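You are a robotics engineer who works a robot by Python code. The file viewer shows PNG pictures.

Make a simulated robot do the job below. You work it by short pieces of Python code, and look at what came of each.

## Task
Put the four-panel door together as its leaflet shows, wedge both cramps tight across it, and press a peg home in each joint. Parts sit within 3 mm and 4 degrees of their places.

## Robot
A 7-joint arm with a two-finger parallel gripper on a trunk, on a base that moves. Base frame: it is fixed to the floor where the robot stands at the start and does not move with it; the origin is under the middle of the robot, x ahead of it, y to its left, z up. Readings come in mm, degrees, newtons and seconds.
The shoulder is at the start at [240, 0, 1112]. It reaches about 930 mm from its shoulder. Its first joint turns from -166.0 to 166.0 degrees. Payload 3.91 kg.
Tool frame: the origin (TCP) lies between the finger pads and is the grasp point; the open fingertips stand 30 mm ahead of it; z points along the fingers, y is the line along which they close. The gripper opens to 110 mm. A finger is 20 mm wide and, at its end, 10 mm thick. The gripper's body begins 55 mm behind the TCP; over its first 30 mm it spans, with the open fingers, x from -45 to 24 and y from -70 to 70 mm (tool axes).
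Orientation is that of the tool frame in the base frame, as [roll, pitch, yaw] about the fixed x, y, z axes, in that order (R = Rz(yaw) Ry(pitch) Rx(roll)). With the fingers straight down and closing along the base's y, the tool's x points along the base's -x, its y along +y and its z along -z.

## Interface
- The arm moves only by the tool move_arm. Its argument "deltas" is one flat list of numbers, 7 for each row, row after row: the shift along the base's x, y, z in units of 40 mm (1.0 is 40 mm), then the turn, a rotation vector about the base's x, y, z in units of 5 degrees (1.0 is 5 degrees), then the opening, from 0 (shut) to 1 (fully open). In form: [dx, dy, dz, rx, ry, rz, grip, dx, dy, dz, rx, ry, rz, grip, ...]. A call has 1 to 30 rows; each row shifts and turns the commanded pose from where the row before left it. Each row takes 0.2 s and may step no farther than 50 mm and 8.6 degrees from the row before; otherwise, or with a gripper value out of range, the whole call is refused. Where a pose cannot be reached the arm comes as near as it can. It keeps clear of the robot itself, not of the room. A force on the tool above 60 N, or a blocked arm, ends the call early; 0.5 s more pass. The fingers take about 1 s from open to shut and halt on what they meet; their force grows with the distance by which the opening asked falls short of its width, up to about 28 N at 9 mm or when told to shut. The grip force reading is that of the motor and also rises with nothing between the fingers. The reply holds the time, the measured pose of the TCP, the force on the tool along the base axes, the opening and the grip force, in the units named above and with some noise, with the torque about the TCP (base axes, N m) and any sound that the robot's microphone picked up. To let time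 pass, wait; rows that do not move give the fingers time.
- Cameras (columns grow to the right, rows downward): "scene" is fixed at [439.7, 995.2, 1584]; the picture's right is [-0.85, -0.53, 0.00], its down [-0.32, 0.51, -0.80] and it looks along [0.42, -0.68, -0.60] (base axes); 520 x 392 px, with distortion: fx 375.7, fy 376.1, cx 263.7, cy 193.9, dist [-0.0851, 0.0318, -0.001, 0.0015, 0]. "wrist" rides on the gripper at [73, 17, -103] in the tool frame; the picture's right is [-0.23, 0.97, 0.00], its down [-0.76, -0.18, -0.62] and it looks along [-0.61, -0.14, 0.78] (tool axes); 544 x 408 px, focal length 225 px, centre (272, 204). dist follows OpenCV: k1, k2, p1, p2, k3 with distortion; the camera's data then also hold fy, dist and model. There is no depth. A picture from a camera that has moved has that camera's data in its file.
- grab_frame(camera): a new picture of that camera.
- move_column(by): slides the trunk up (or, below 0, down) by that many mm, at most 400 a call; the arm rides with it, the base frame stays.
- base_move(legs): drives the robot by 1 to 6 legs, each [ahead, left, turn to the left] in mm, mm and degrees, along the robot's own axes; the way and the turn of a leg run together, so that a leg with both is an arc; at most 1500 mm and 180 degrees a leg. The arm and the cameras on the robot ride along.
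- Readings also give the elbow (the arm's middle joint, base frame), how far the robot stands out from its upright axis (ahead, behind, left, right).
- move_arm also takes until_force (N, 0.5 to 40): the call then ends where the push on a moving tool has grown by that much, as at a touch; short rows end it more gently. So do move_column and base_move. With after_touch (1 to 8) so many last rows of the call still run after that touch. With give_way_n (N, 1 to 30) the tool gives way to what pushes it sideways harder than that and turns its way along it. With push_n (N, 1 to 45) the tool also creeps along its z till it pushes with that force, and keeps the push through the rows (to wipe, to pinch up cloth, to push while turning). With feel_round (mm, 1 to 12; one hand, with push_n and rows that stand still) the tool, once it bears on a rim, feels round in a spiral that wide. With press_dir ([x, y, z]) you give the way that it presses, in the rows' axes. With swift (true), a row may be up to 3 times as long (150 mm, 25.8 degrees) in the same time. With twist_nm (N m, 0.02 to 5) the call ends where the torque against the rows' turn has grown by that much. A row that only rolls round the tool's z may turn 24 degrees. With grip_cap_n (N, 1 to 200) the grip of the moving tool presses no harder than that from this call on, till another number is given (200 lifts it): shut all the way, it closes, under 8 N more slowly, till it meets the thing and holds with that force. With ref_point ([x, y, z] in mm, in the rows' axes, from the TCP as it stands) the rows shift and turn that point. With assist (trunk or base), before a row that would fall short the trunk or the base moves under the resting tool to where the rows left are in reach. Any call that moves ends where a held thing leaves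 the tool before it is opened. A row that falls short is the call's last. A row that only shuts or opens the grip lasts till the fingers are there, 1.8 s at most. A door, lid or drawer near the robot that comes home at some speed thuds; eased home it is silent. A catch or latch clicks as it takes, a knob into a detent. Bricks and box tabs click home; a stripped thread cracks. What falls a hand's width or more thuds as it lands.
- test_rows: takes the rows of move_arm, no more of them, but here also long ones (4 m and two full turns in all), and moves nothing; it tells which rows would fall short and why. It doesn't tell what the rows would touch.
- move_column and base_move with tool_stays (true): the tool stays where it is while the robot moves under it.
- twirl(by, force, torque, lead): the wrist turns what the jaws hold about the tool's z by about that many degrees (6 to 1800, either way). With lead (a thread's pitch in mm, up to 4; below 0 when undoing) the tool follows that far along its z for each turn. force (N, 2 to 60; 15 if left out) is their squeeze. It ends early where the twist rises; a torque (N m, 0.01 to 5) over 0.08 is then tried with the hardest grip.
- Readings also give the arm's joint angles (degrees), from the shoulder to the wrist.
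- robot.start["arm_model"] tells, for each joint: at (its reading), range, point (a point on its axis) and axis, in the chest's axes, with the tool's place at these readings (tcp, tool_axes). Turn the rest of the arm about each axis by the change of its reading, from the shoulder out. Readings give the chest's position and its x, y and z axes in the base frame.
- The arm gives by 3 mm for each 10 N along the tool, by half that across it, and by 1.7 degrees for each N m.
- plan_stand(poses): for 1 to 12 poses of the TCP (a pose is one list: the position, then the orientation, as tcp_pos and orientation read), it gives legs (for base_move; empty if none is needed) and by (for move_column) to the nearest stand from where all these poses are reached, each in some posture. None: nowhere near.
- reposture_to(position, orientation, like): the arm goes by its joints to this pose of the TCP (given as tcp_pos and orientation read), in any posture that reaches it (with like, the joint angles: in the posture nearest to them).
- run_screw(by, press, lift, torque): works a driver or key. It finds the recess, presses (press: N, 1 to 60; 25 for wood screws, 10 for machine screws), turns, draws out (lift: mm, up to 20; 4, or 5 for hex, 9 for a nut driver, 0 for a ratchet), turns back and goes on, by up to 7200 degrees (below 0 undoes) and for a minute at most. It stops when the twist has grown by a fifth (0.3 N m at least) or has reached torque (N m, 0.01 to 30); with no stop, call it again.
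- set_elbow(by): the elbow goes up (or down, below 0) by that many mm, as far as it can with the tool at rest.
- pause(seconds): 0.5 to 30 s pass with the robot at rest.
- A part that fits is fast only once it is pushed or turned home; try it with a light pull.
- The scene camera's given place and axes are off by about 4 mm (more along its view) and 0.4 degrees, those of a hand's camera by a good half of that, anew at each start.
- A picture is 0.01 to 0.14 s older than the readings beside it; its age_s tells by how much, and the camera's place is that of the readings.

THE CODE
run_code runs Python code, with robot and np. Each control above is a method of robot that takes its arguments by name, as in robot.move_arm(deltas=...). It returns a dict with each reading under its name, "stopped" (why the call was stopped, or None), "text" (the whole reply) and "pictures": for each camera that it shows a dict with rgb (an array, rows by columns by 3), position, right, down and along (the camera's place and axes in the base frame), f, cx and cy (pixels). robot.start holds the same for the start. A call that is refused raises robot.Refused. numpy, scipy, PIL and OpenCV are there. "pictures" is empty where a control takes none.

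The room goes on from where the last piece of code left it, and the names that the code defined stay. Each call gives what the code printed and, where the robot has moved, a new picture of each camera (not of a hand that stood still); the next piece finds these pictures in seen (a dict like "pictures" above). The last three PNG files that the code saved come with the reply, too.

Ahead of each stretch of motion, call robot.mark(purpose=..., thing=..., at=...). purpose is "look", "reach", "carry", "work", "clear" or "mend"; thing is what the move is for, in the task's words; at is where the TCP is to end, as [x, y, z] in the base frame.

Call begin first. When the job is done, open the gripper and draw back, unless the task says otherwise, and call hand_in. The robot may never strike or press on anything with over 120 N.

Request:
begin()

```text
The code runs in /workdir/runs/start0.
t: 0.0
tcp_pos: [436.2, -235.2, 1129.5]
orientation: [180.0, -0.1, -180.0]
ft_force: [-0.1, -0.1, 0.4]
wrist_torque: [0.01, -0.03, 0.0]
grip_width: 110.2
grasp_force: 0.0
joint angles: [-24.0, 113.5, 59.8, 128.1, 52.9, 96.7, 67.2]
elbow: [548.0, 105.0, 1268.3]
trunk travel left (down, up): [-627.0, 56.0]
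robot x, y, heading: [2.4, 1.1, -0.1]
stands out: [624.0, 340.0, 340.0, 340.0]
chest position: [139.0, -0.1, 1112.3]
chest axes: [[1.0, 0.0, 0.0], [0.0, 1.0, 0.0], [0.0, 0.0, 1.0]]
at 0 s; pictures: scene, wrist
```

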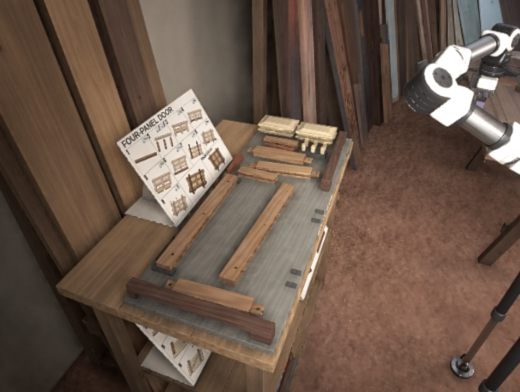

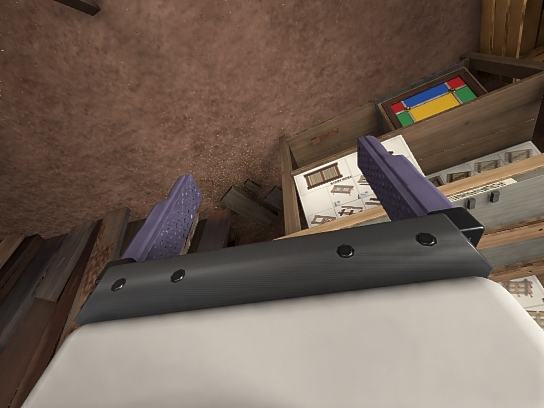

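```python
import json
from PIL import Image
s=robot.start
for k,v in s.items():
    if k!='pictures': print(k, v)
for c,p in s['pictures'].items():
    print(c,{k:(v if k!='rgb' else v.shape) for k,v in p.items()})
im=Image.fromarray(s['pictures']['scene']['rgb'])
im.crop((90,70,370,370)).resize((1400,1500),Image.LANCZOS).save('a.png')
im.crop((110,80,250,230)).resize((1260,1350),Image.LANCZOS).save('b.png')
```

```text
stopped None
text t: 0.0
tcp_pos: [436.2, -235.2, 1129.5]
orientation: [180.0, -0.1, -180.0]
ft_force: [-0.1, -0.1, 0.4]
wrist_torque: [0.01, -0.03, 0.0]
grip_width: 110.2
grasp_force: 0.0
joint angles: [-24.0, 113.5, 59.8, 128.1, 52.9, 96.7, 67.2]
elbow: [548.0, 105.0, 1268.3]
trunk travel left (down, up): [-627.0, 56.0]
robot x, y, heading: [2.4, 1.1, -0.1]
stands out: [624.0, 340.0, 340.0, 340.0]
chest position: [139.0, -0.1, 1112.3]
chest axes: [[1.0, 0.0, 0.0], [0.0, 1.0, 0.0], [0.0, 0.0, 1.0]]
t 0.0
tcp_pos [436.2, -235.2, 1129.5]
orientation [180.0, -0.1, -180.0]
ft_force [-0.1, -0.1, 0.4]
wrist_torque [0.01, -0.03, 0.0]
grip_width 110.2
grasp_force 0.0
joint angles [-24.0, 113.5, 59.8, 128.1, 52.9, 96.7, 67.2]
elbow [548.0, 105.0, 1268.3]
trunk travel left (down, up) [-627.0, 56.0]
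robot x, y, heading [2.4, 1.1, -0.1]
stands out [624.0, 340.0, 340.0, 340.0]
chest position [139.0, -0.1, 1112.3]
chest axes [[1.0, 0.0, 0.0], [0.0, 1.0, 0.0], [0.0, 0.0, 1.0]]
arm_model {'at': [-24.01, 113.48, 59.75, 128.14, 52.92, 96.72, 67.19], 'range': [[-164.0, 164.0], [-66.0, 124.0], [-147.0, 147.0], [2.0, 147.0], [-164.0, 164.0], [-115.0, 115.0], [-172.0, 172.0]], 'point': [[100.0, 0.0, 100.0], [100.0, 0.0, 0.0], [190.5, 40.3, 43.0], [407.5, 103.6, 159.8], [390.1, -10.4, 194.4], [295.8, -234.5, 223.1], [295.8, -234.5, 153.1]], 'axis': [[0.0, 0.0, -1.0], [0.4069, -0.9135, 0.0], [0.8378, 0.3732, 0.3985], [0.5194, -0.3201, -0.7923], [-0.3852, -0.9154, 0.1172], [0.9217, -0.3879, 0.0], [-0.0001, -0.0002, -1.0]], 'slides': [False, False, False, False, False, False, False], 'tcp': [295.8, -234.5, 18.1], 'tool_axes': [[-1.0, 0.0001, 0.0001], [0.0001, 1.0, -0.0002], [-0.0001, -0.0002, -1.0]]}
scene {'position': array([ 439.7,  995.2, 1584. ]), 'right': array([-0.8489, -0.5286,  0.    ]), 'down': array([-0.3172,  0.5094, -0.7999]), 'along': array([ 0.4228, -0.679 , -0.6001]), 'f': 375.7, 'cx': 263.7, 'cy': 193.9, 'fy': 376.1, 'dist': array([-0.0851,  0.0318, -0.001 ,  0.0015,  0.    ]), 'model': 'radial', 'age_s': 0.106, 'rgb': (392, 520, 3)}
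wrist {'position': array([ 363.4, -217.5, 1232.7]), 'right': array([ 0.2278,  0.9737, -0.001 ]), 'down': array([ 0.7618, -0.1776,  0.623 ]), 'along': array([ 0.6064, -0.1426, -0.7823]), 'f': 225.3, 'cx': 272.0, 'cy': 204.0, 'age_s': 0.042, 'rgb': (408, 544, 3)}
at 0 s; pictures: a.png, b.png
```

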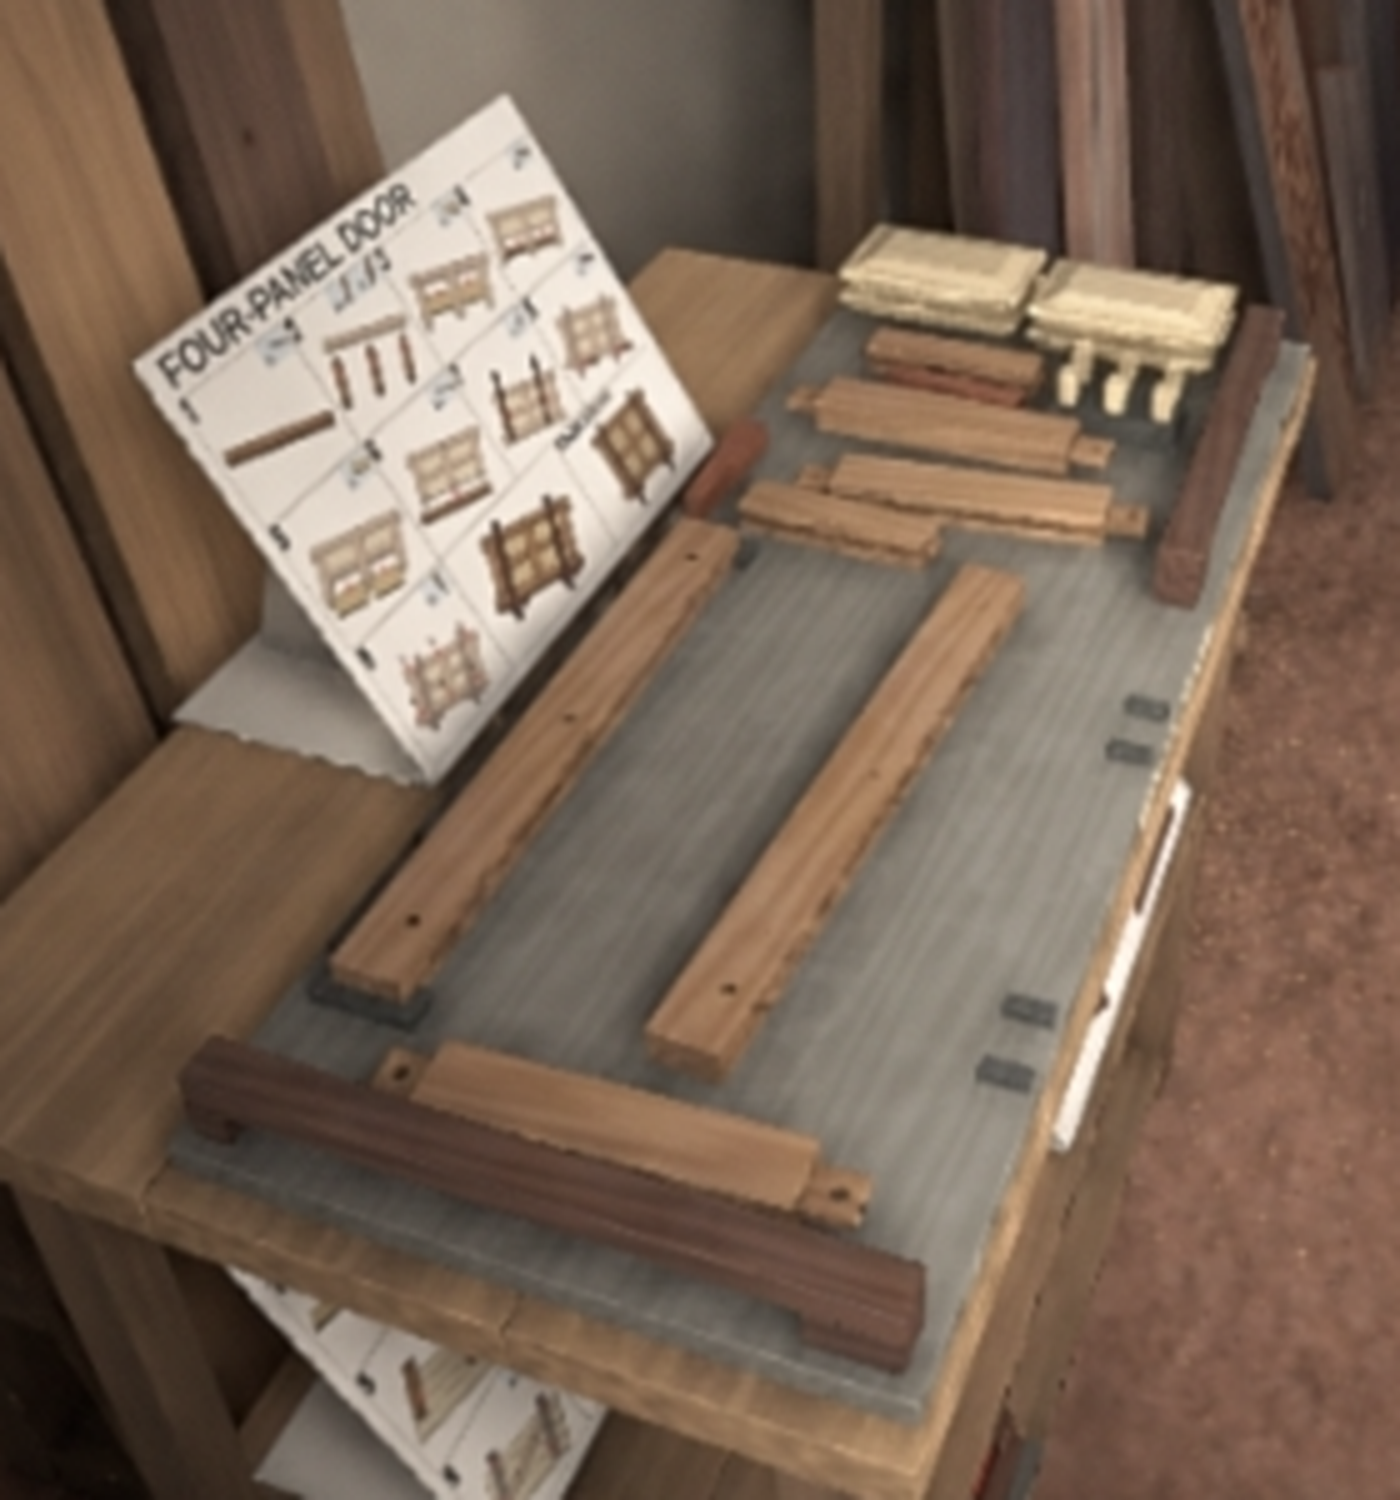

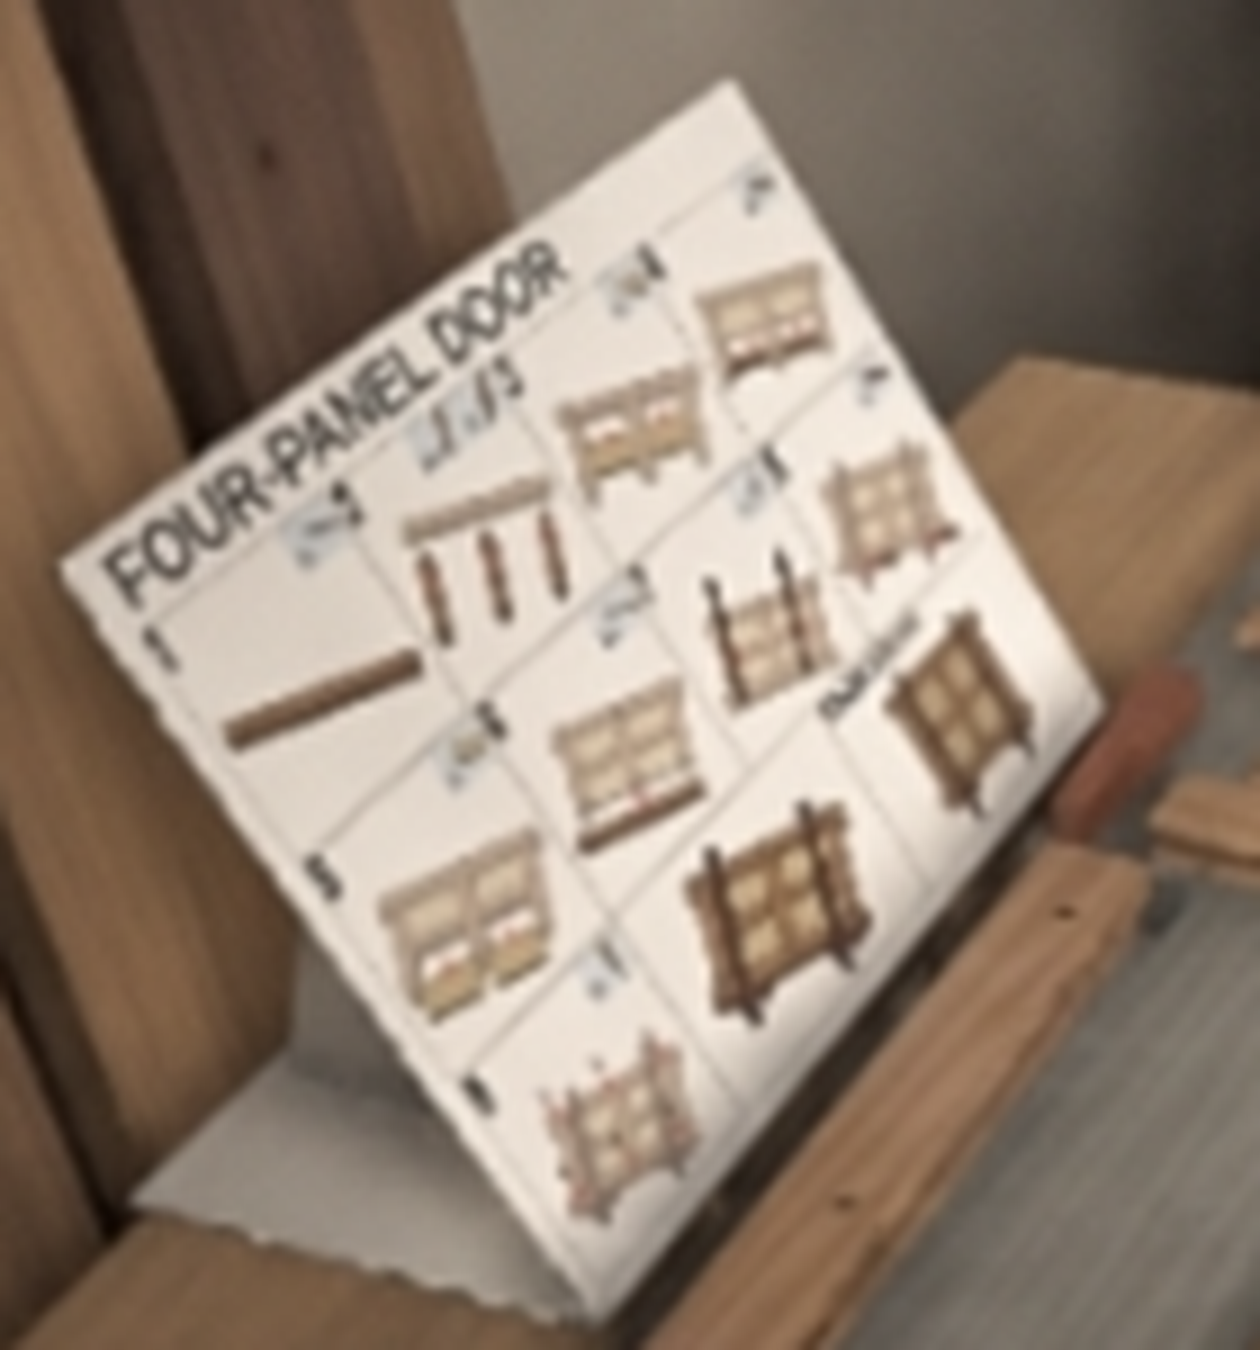

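```python
import cv2
from scipy.spatial.transform import Rotation as Rot
def avg(cam,n=8):
    ps=[robot.grab_frame(camera=cam)['pictures'][cam] for _ in range(n)]
    p=dict(ps[-1]); p['rgb']=np.mean([q['rgb'].astype(float) for q in ps],0)
    for k in ('position','right','down','along'):
        p[k]=np.mean([q[k] for q in ps],0)
    return p
def KK(p):
    return np.array([[p['f'],0,p['cx']],[0,p.get('fy',p['f']),p['cy']],[0,0,1.]]), np.array(p.get('dist',np.zeros(5)),float)
def RR(p): return np.array([p['right'],p['down'],p['along']])
def ray(p,u,v):
    K,d=KK(p); xy=cv2.undistortPoints(np.array([[[u,v]]],float),K,d)[0,0]
    r=RR(p).T@np.array([xy[0],xy[1],1]); return np.array(p['position'],float), r/np.linalg.norm(r)
def onz(p,u,v,z):
    o,r=ray(p,u,v); return o+r*(z-o[2])/r[2]
def proj(p,P):
    P=np.atleast_2d(np.array(P,float)); K,d=KK(p)
    C=(P-p['position'])@RR(p).T
    x=C[:,0]/C[:,2]; y=C[:,1]/C[:,2]; r2=x*x+y*y
    k=1+d[0]*r2+d[1]*r2*r2+d[4]*r2**3
    xd=x*k+2*d[2]*x*y+d[3]*(r2+2*x*x); yd=y*k+d[2]*(r2+2*y*y)+2*d[3]*x*y
    return np.stack([K[0,0]*xd+K[0,2],K[1,1]*yd+K[1,2]],1)
def tri(obs):
    A=np.zeros((3,3));b=np.zeros(3);rs=[]
    for p,u,v in obs:
        o,r=ray(p,u,v); M=np.eye(3)-np.outer(r,r); A+=M; b+=M@o; rs.append((o,M))
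    X=np.linalg.solve(A,b); return X,[round(float(np.linalg.norm(M@(X-o))),2) for o,M in rs]
def u8(a): return np.clip(a,0,255).astype(np.uint8)
def crop(p,box,sc,name,grid=10,gamma=1.0,marks=None):
    x0,y0,x1,y1=box
    im=p['rgb'].astype(np.float32)
    im=255*(im/255)**gamma
    W=int((x1-x0)*sc);H=int((y1-y0)*sc)
    mx,my=np.meshgrid(x0+np.arange(W,dtype=np.float32)/sc,y0+np.arange(H,dtype=np.float32)/sc)
    o=u8(cv2.remap(im,mx,my,cv2.INTER_CUBIC)).copy()
    if grid:
        for x in range(int(np.ceil(x0/grid))*grid,x1,grid):
            X=int((x-x0)*sc); cv2.line(o,(X,0),(X,8),(0,255,255),1); cv2.putText(o,str(x),(X-10,20),0,0.38,(0,255,255),1)
            for y in range(int(np.ceil(y0/grid))*grid,y1,grid):
                cv2.circle(o,(X,int((y-y0)*sc)),1,(0,255,255),-1)
        for y in range(int(np.ceil(y0/grid))*grid,y1,grid):
            Y=int((y-y0)*sc); cv2.putText(o,str(y),(2,Y+4),0,0.38,(0,255,255),1)
    if marks is not None:
        for (u,v) in marks: cv2.drawMarker(o,(int(round((u-x0)*sc)),int(round((v-y0)*sc))),(255,0,0),cv2.MARKER_CROSS,9,1)
    Image.fromarray(o).save(name)
def ortho(p,z,box,sc,name=None,grid=20,gamma=1.0,marks=None):
    # picture: up = +x, left = +y
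    xa,xb,ya,yb=box
    W=int((yb-ya)*sc);H=int((xb-xa)*sc)
    Y,X=np.meshgrid(yb-np.arange(W)/sc,xb-np.arange(H)/sc)
    P=np.stack([X.ravel(),Y.ravel(),np.full(X.size,z)],1)
    uv=proj(p,P).astype(np.float32)
    dep=(P-p['position'])@np.array(p['along'])
    uv[dep<5]=-100
    im=p['rgb'].astype(np.float32); im=255*(im/255)**gamma
    o=u8(cv2.remap(im,uv[:,0].reshape(H,W),uv[:,1].reshape(H,W),cv2.INTER_CUBIC)).copy()
    if grid:
        for y in range(int(np.ceil(ya/grid))*grid,int(yb)+1,grid):
            U=int(round((yb-y)*sc)); cv2.putText(o,str(y),(U-12,12),0,0.36,(0,255,255),1)
            for x in range(int(np.ceil(xa/grid))*grid,int(xb)+1,grid):
                cv2.circle(o,(U,int(round((xb-x)*sc))),1,(0,255,255),-1)
        for x in range(int(np.ceil(xa/grid))*grid,int(xb)+1,grid):
            cv2.putText(o,str(x),(2,int(round((xb-x)*sc))+4),0,0.36,(0,255,255),1)
    if marks is not None:
        for (x,y) in marks: cv2.drawMarker(o,(int(round((yb-y)*sc)),int(round((xb-x)*sc))),(255,0,0),cv2.MARKER_CROSS,9,1)
    if name: Image.fromarray(o).save(name)
    return o
S0=avg('scene',16); W0=avg('wrist',8)
crop(W0,(380,130,544,330),7,'a.png')
crop(S0,(220,100,360,310),7,'b.png')
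```

```text
at 0 s; pictures: a.png, b.png
```

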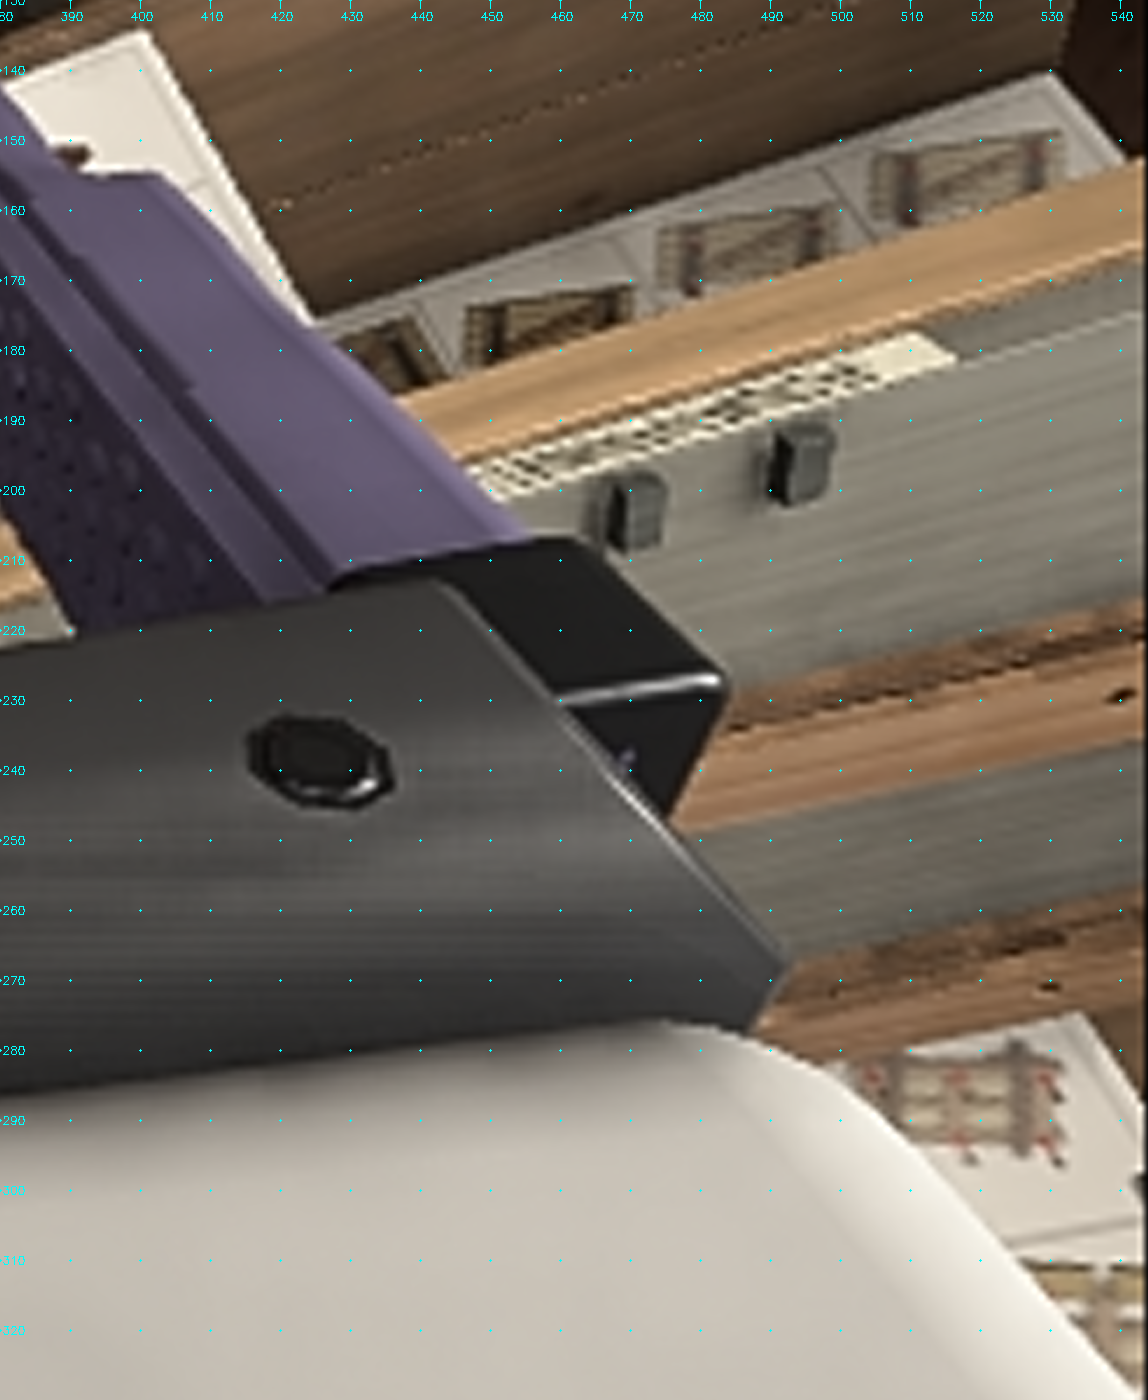

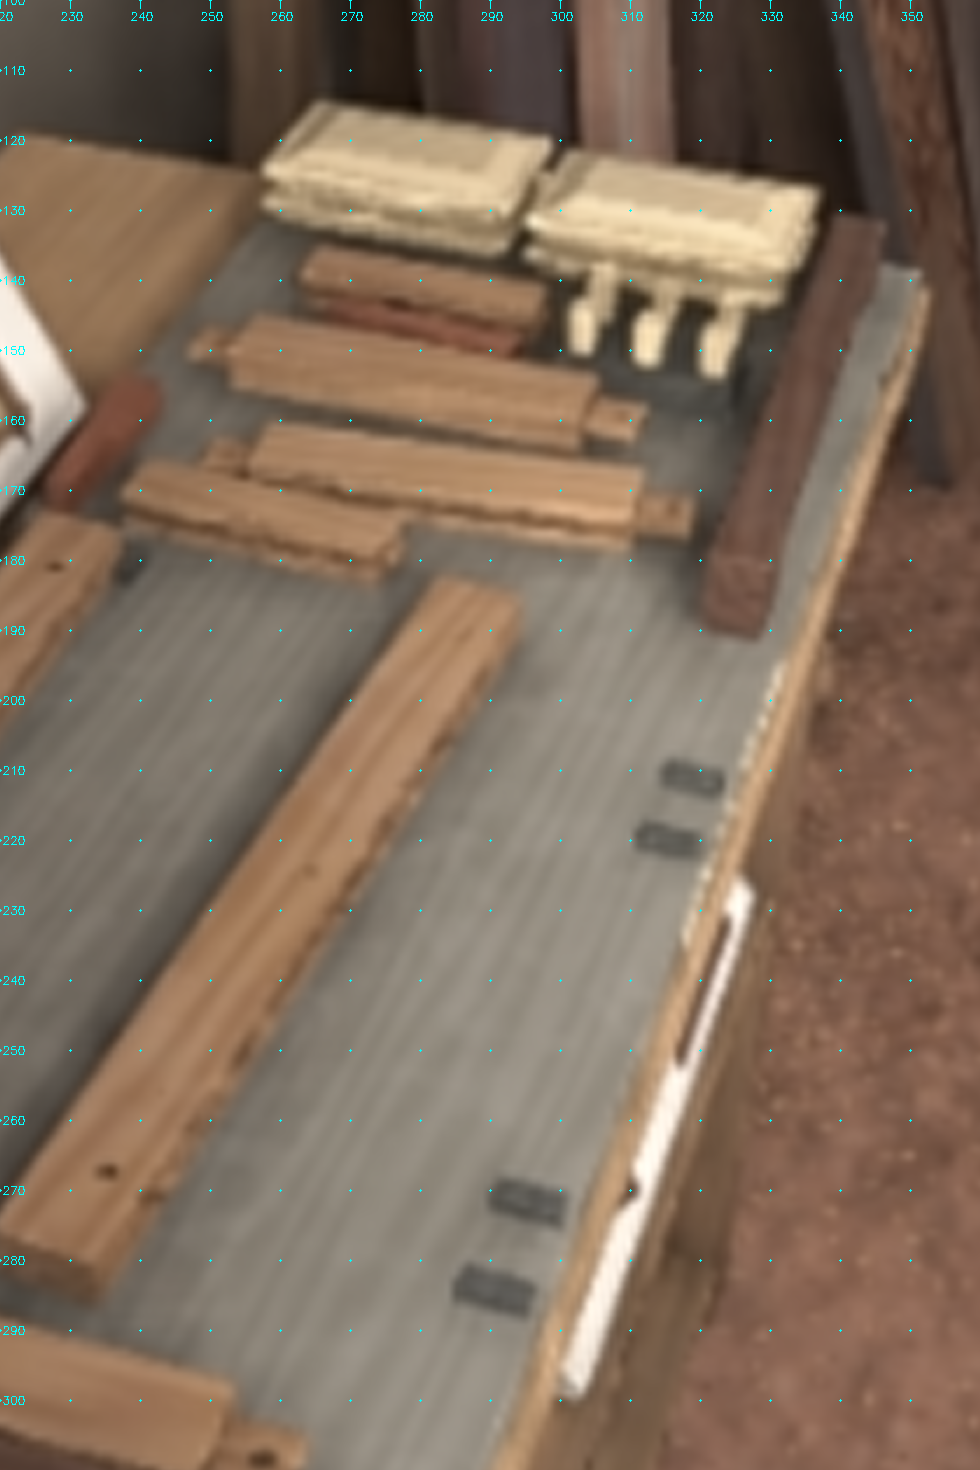

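```python
print(tri([(S0,319,210.5),(W0,472,202.5)]))
print(tri([(S0,315.5,219.5),(W0,496,195.5)]))
print(tri([(S0,264,224.3),(W0,540,229.3)]))
print(tri([(S0,228,181),(W0,530,271)]))
print(tri([(S0,204,213.5),(W0,530,271)]))
```

```text
(array([766.67146282, 141.88286511, 842.66282269]), [3.77, 3.77])
(array([757.28225461, 186.21342628, 842.70335571]), [3.79, 3.79])
(array([868.59566484, 302.81711833, 860.86711222]), [2.12, 2.12])
(array([990.04348903, 286.52629688, 925.27610129]), [32.04, 32.04])
(array([1047.83830649,  356.51015425,  860.39616558]), [1.85, 1.85])
at 0 s; pictures: none, as the robot has not moved
```

```python
ortho(S0,860,(650,1250,-350,800),1.4,'a.png',grid=50)
ortho(S0,837,(650,1250,-350,800),1.4,'b.png',grid=50)
```

```text
at 0 s; pictures: a.png, b.png
```

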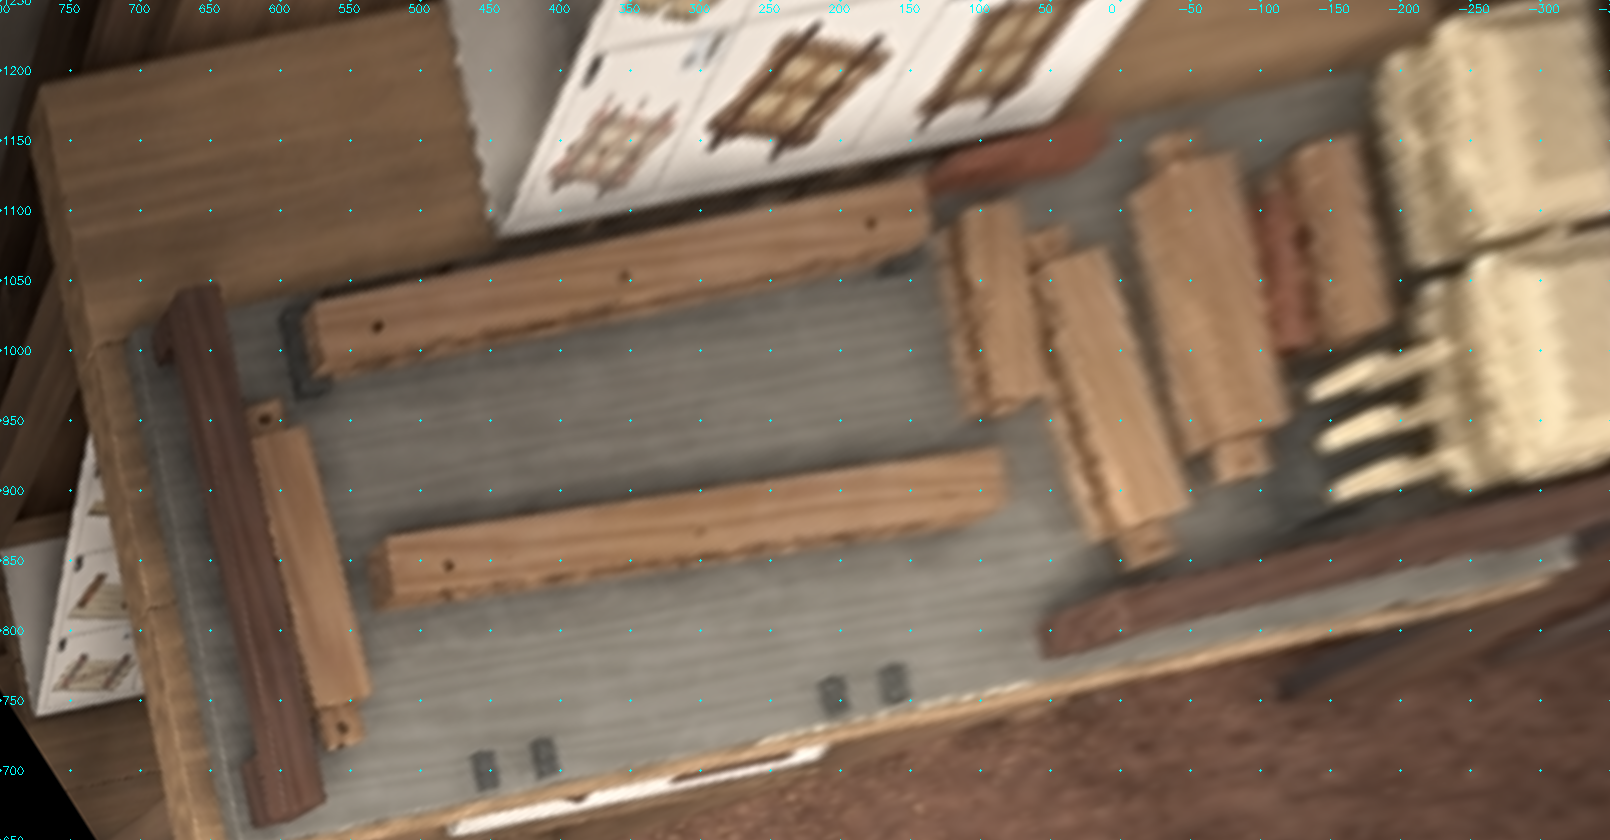

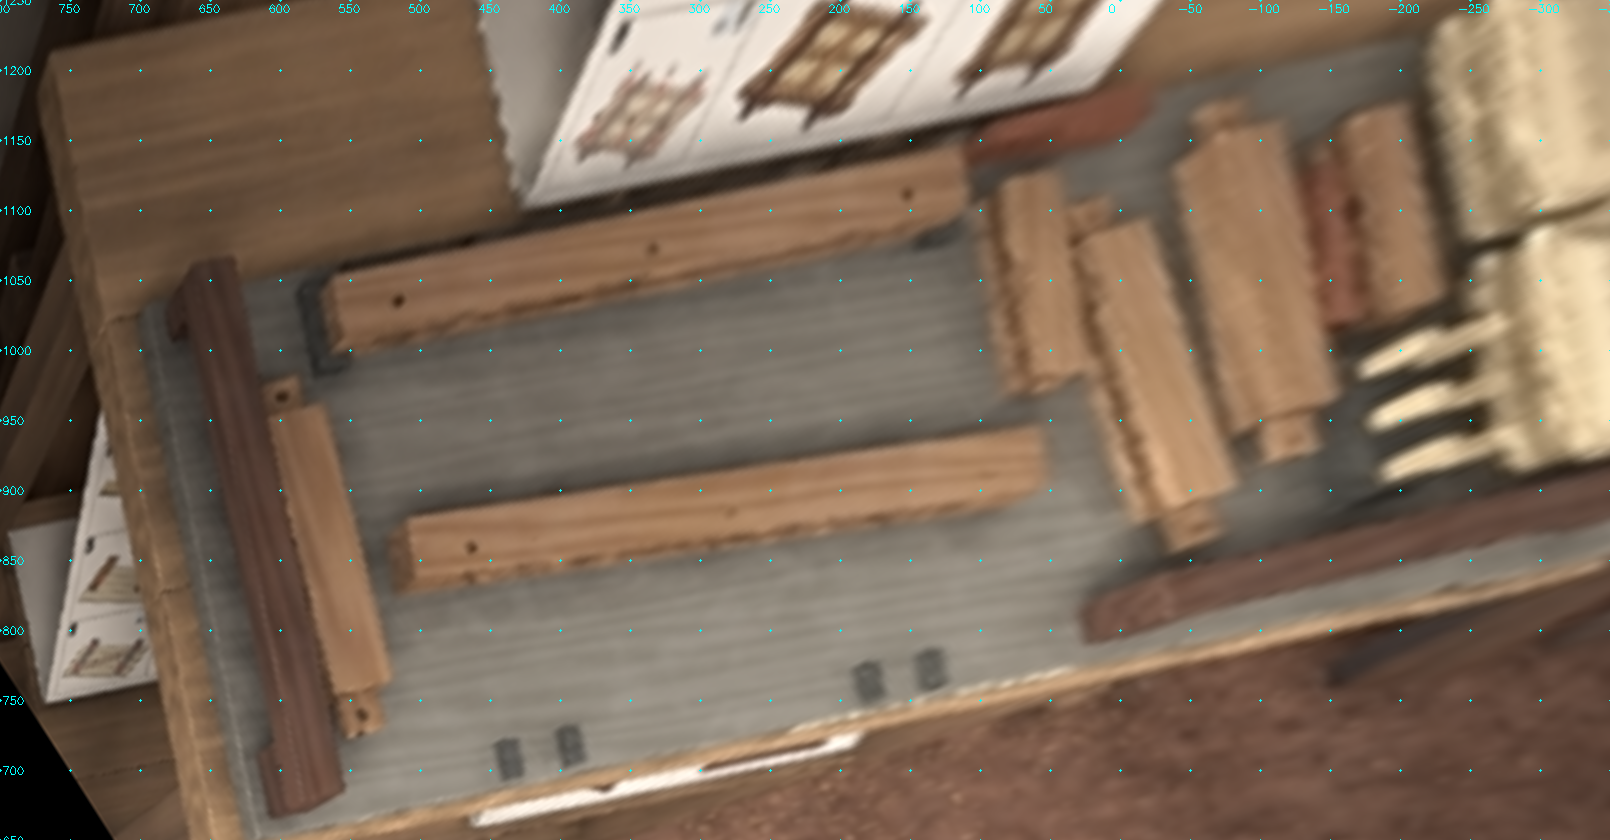

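```python
src=np.float32([[116.5,142.3],[190.8,88.2],[232.2,158],[175.7,226]])
dst=np.float32([[20,20],[1420,20],[1420,1020],[20,1020]])
H=cv2.getPerspectiveTransform(src,dst)
o=cv2.warpPerspective(S0['rgb'].astype(np.float32),H,(1440,1040),flags=cv2.INTER_LANCZOS4)
b=cv2.GaussianBlur(o,(0,0),12); o=o+0.8*(o-b)
Image.fromarray(u8(o)).save('a.png')
for z in (822,830,837):
    print(z,onz(S0,232.2,158,z),onz(S0,175.7,226,z))
print(robot.plan_stand.__doc__)
print([m for m in dir(robot) if not m.startswith('_')])
```

```text
822 [1.20281006e+03 8.98529978e-01 8.22000000e+02] [1118.34960909  413.48440045  822.        ]
830 [1194.7984095    11.33739056  830.        ] [1111.22467881  419.59165084  830.        ]
837 [1187.78821206   20.47139356  837.        ] [1104.99036482  424.93549493  837.        ]
None
['Refused', 'start']
at 0 s; pictures: a.png
```

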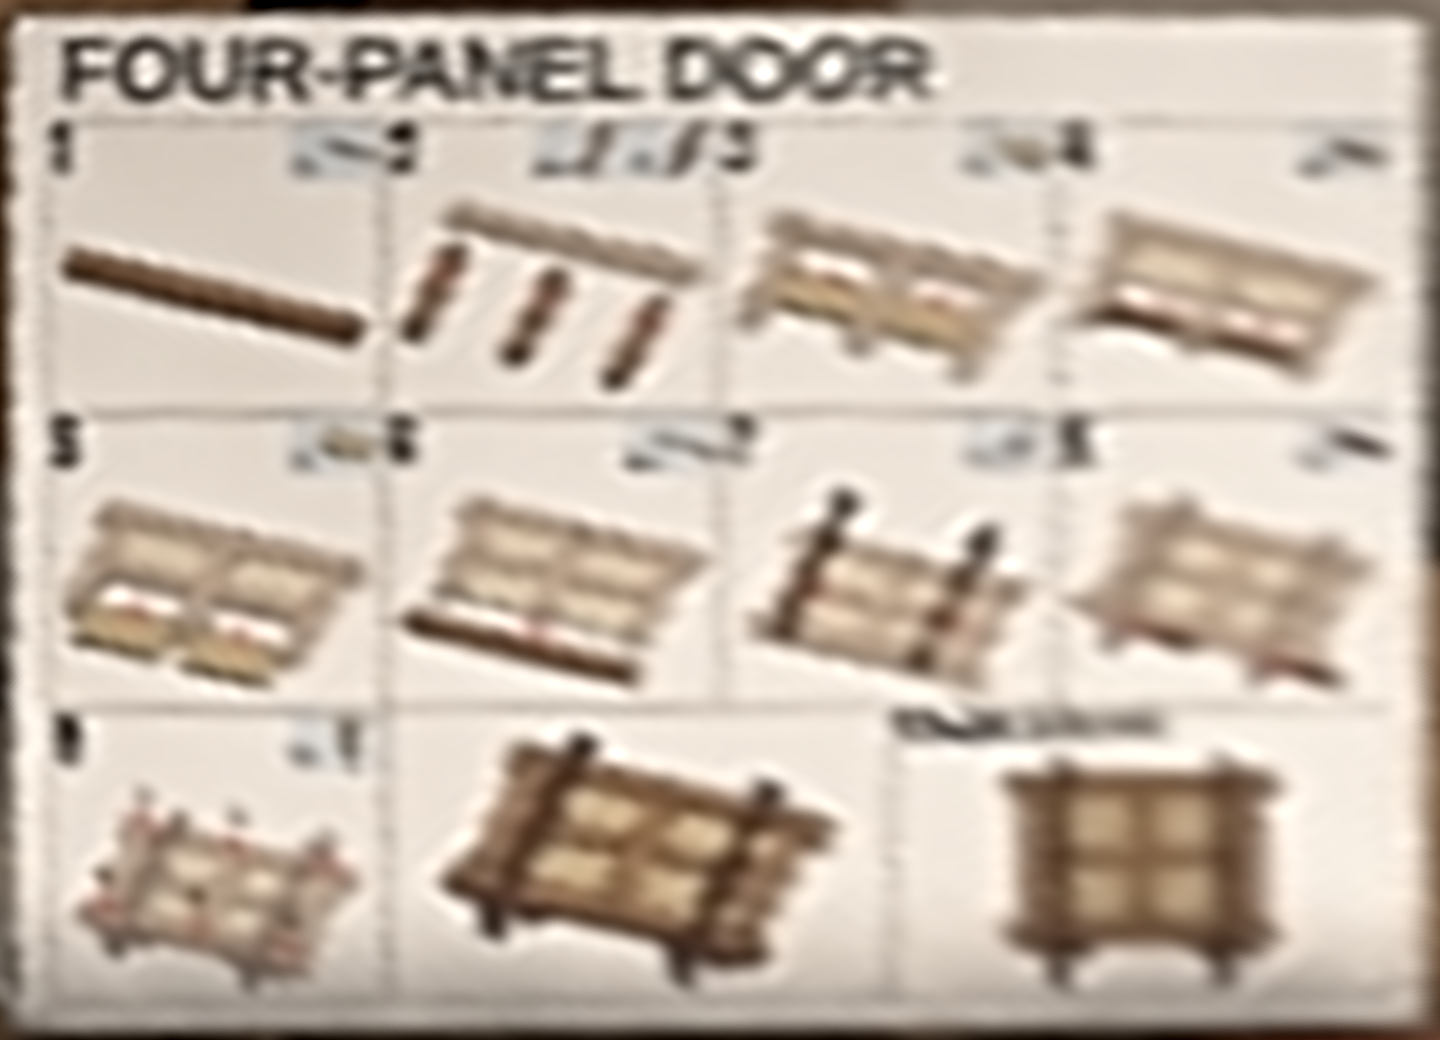

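```python
ortho(W0,0,(200,1500,-700,1100),0.7,'a.png',grid=100)
crop(W0,(200,0,544,260),4,'b.png',grid=20)
crop(S0,(40,200,520,392),3,'c.png',grid=20)
```

```text
at 0 s; pictures: a.png, b.png, c.png
```

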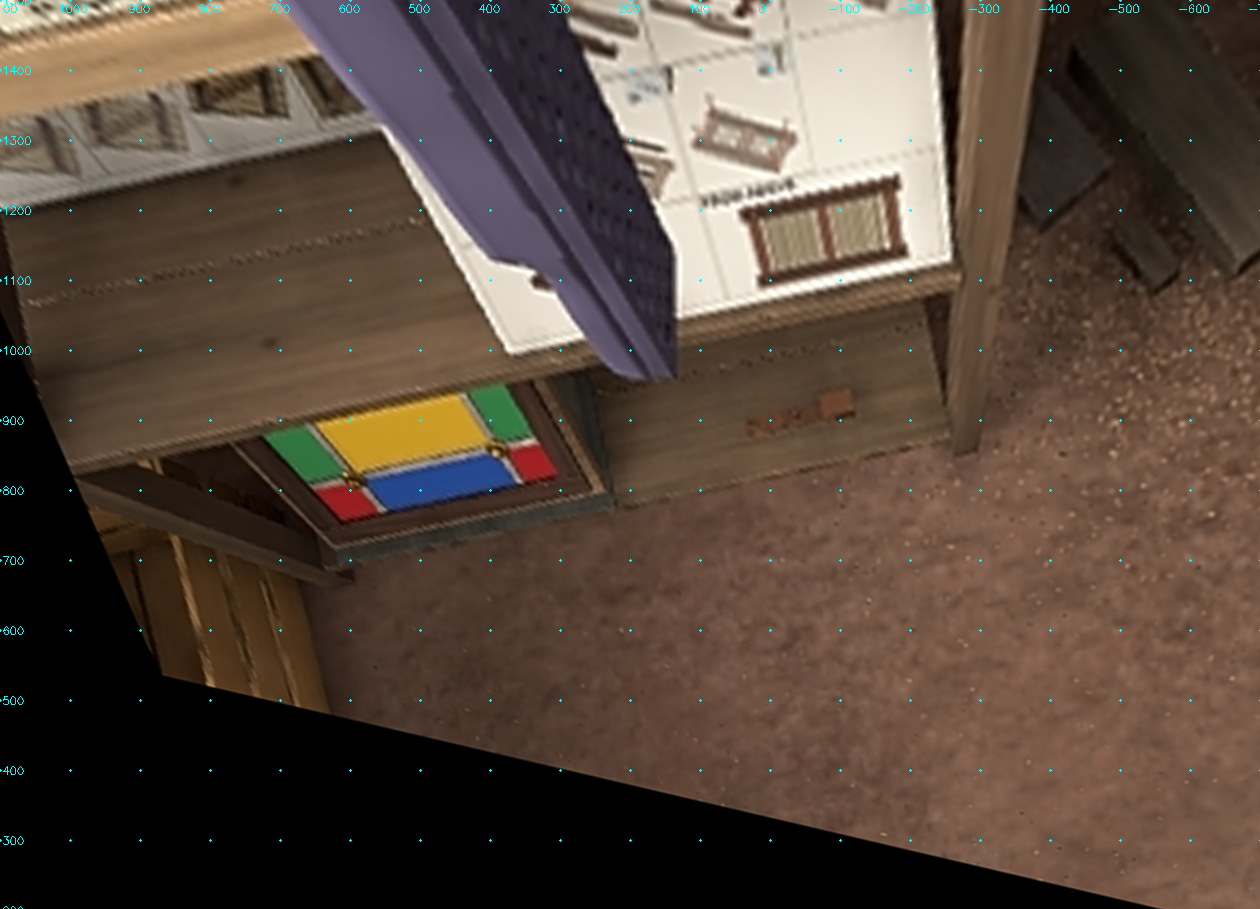

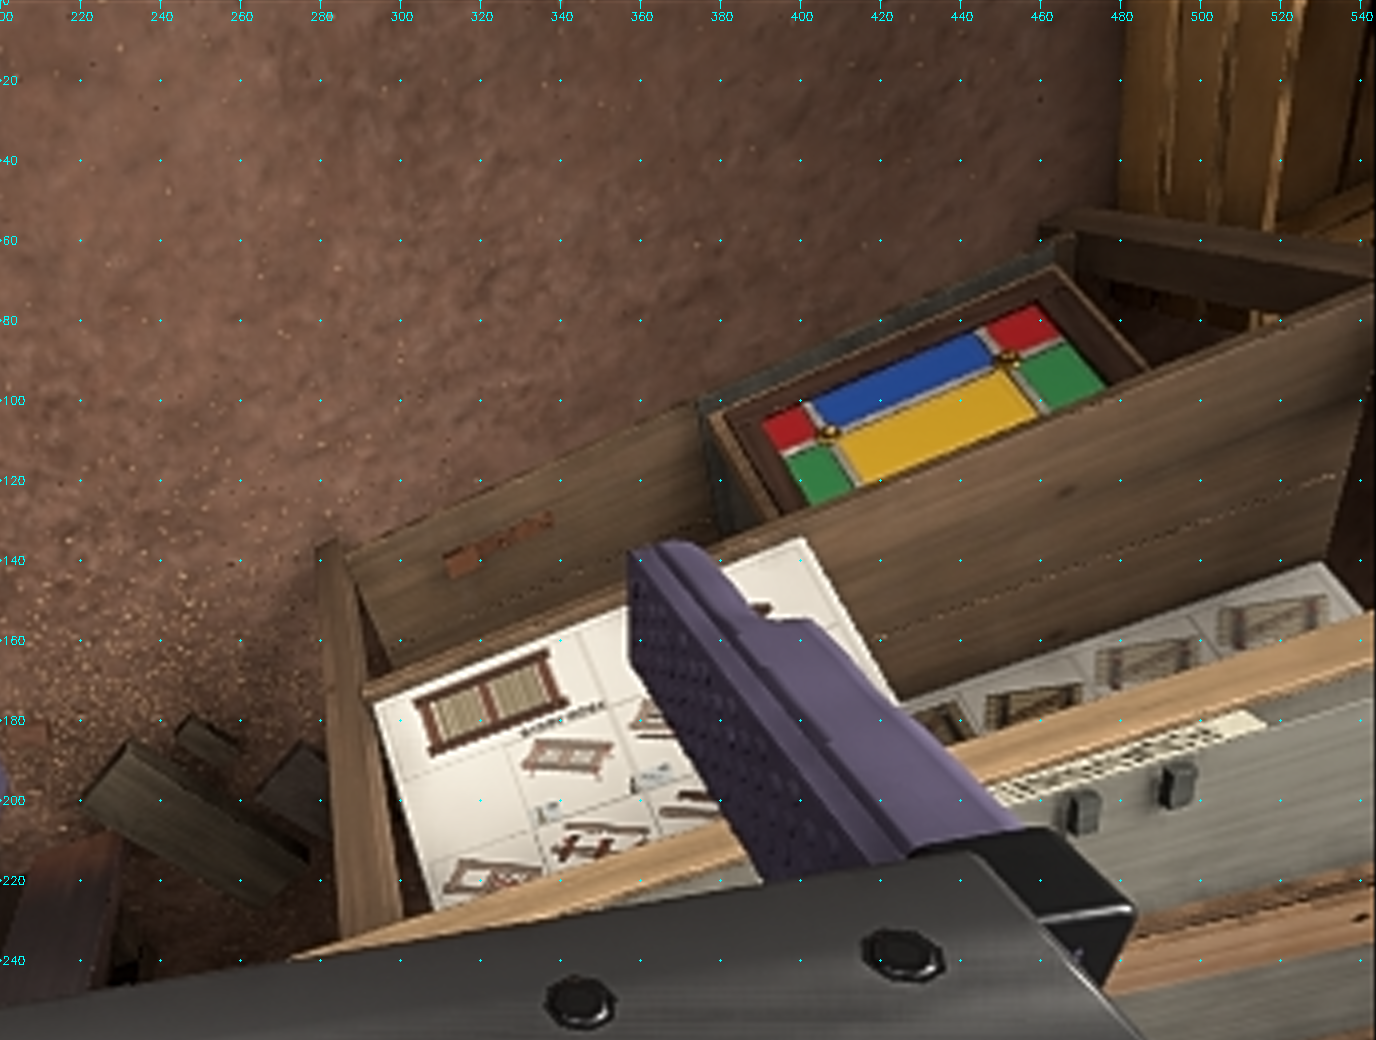

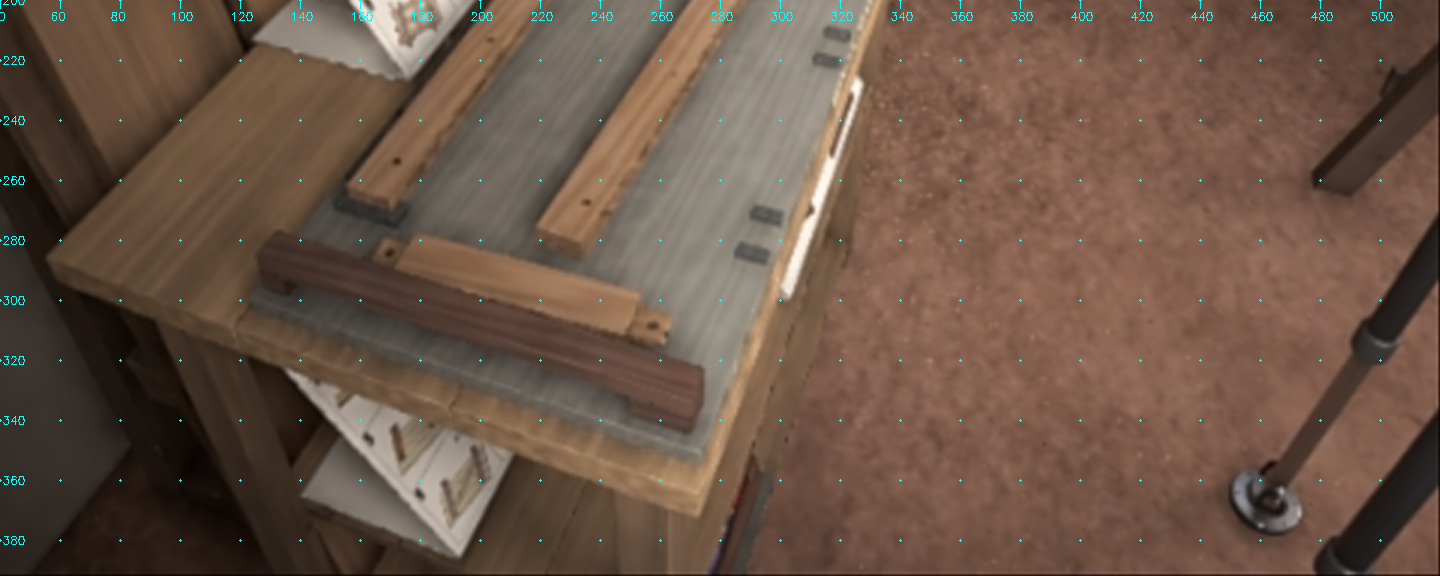

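```python
for uv in [(462,365),(484,262),(352,168),(400,105)]: print(uv,onz(S0,*uv,0).round())
TH=np.radians(12.0); O=np.array([1054.,354.,0])
def Rz(a): return Rot.from_euler('z',a,degrees=True).as_matrix()
RB=Rz(12.0)
def b2w(p): return O+np.array(p,float)@RB.T
def w2b(p): return (np.array(p,float)-O)@RB
LOG=[]
def show(r):
    global last
    last=r; LOG.append(r['text'])
    print('stop:',r['stopped'],'| tcpB',w2b(r['tcp_pos']).round(1),'ori',r['orientation'],'| FB',(np.array(r['ft_force'])@RB).round(1),'T',r['wrist_torque'],'| grip',r['grip_width'],r['grasp_force'],'| q',r['joint angles'])
    for k in r:
        if 'sound' in k or 'heard' in k: print(k,r[k])
g=b2w([-768,-150,0]); print(g)
robot.mark(purpose='reach',thing='door parts on the bench',at=[808,-92,1129])
d=Rz(-6)@(g-np.array([2.4,1.1,0]))
r=robot.base_move(legs=[[float(d[0]),float(d[1]),12.1]])
print(r['text']); show(r)
```

```text
(462, 365) [ 131. -183.    0.]
(484, 262) [ 128. -912.    0.]
(352, 168) [ 1150. -1444.     0.]
(400, 105) [ 1164. -2863.     0.]
[333.96939626  47.60168134   0.        ]
t: 2.5
tcp_pos: [806.7, -88.4, 1130.2]
orientation: [-180.0, -0.1, -167.6]
ft_force: [0.5, 0.1, 0.4]
wrist_torque: [0.01, 0.02, -0.04]
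grip_width: 110.2
grasp_force: 0.0
joint angles: [-24.0, 113.5, 59.8, 128.1, 52.9, 96.7, 67.2]
elbow: [842.2, 266.4, 1272.0]
trunk travel left (down, up): [-627.0, 56.0]
robot x, y, heading: [328.7, 49.1, 12.6]
stands out: [625.0, 340.0, 340.0, 340.0]
chest position: [467.7, 77.3, 1111.2]
chest axes: [[0.9766, 0.2152, -0.0004], [-0.2152, 0.9766, 0.0], [0.0003, 0.0001, 1.0]]
stop: None | tcpB [-333.9 -381.3 1130.2] ori [-180.0, -0.1, -167.6] | FB [ 0.5 -0.   0.4] T [0.01, 0.02, -0.04] | grip 110.2 0.0 | q [-24.0, 113.5, 59.8, 128.1, 52.9, 96.7, 67.2]
at 2 s; pictures: scene, wrist
```

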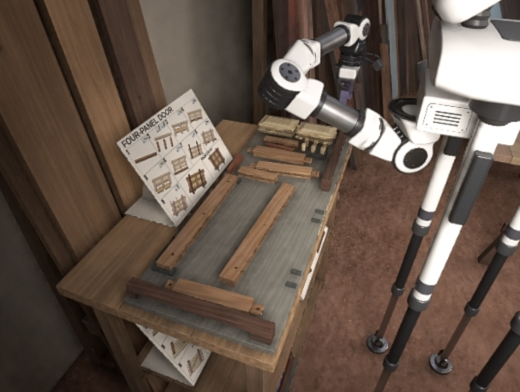

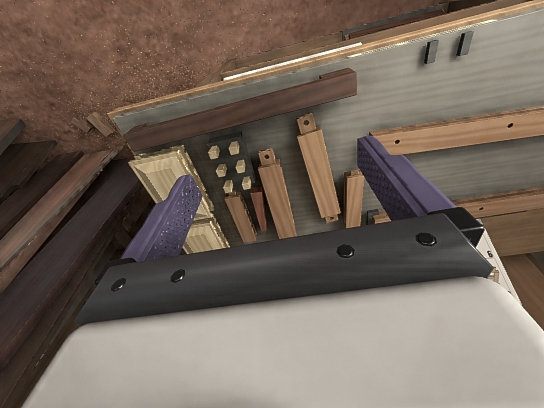

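```python
def toB(p):
    q=dict(p); q['position']=w2b(p['position'])
    for k in ('right','down','along'): q[k]=np.array(p[k])@RB
    return q
V={}
V['S0']=toB(S0); V['W0']=toB(W0)
V['W1']=toB(avg('wrist',8)); V['W1']['tcp']=(last['tcp_pos'],last['orientation'])
ortho(V['W1'],860,(-380,60,-700,100),2,'a.png',grid=50)
ortho(V['S0'],860,(-380,100,-700,400),1.5,'b.png',grid=50)
crop(V['W1'],(110,50,400,260),5,'c.png')
```

```text
at 2 s; pictures: a.png, b.png, c.png
```

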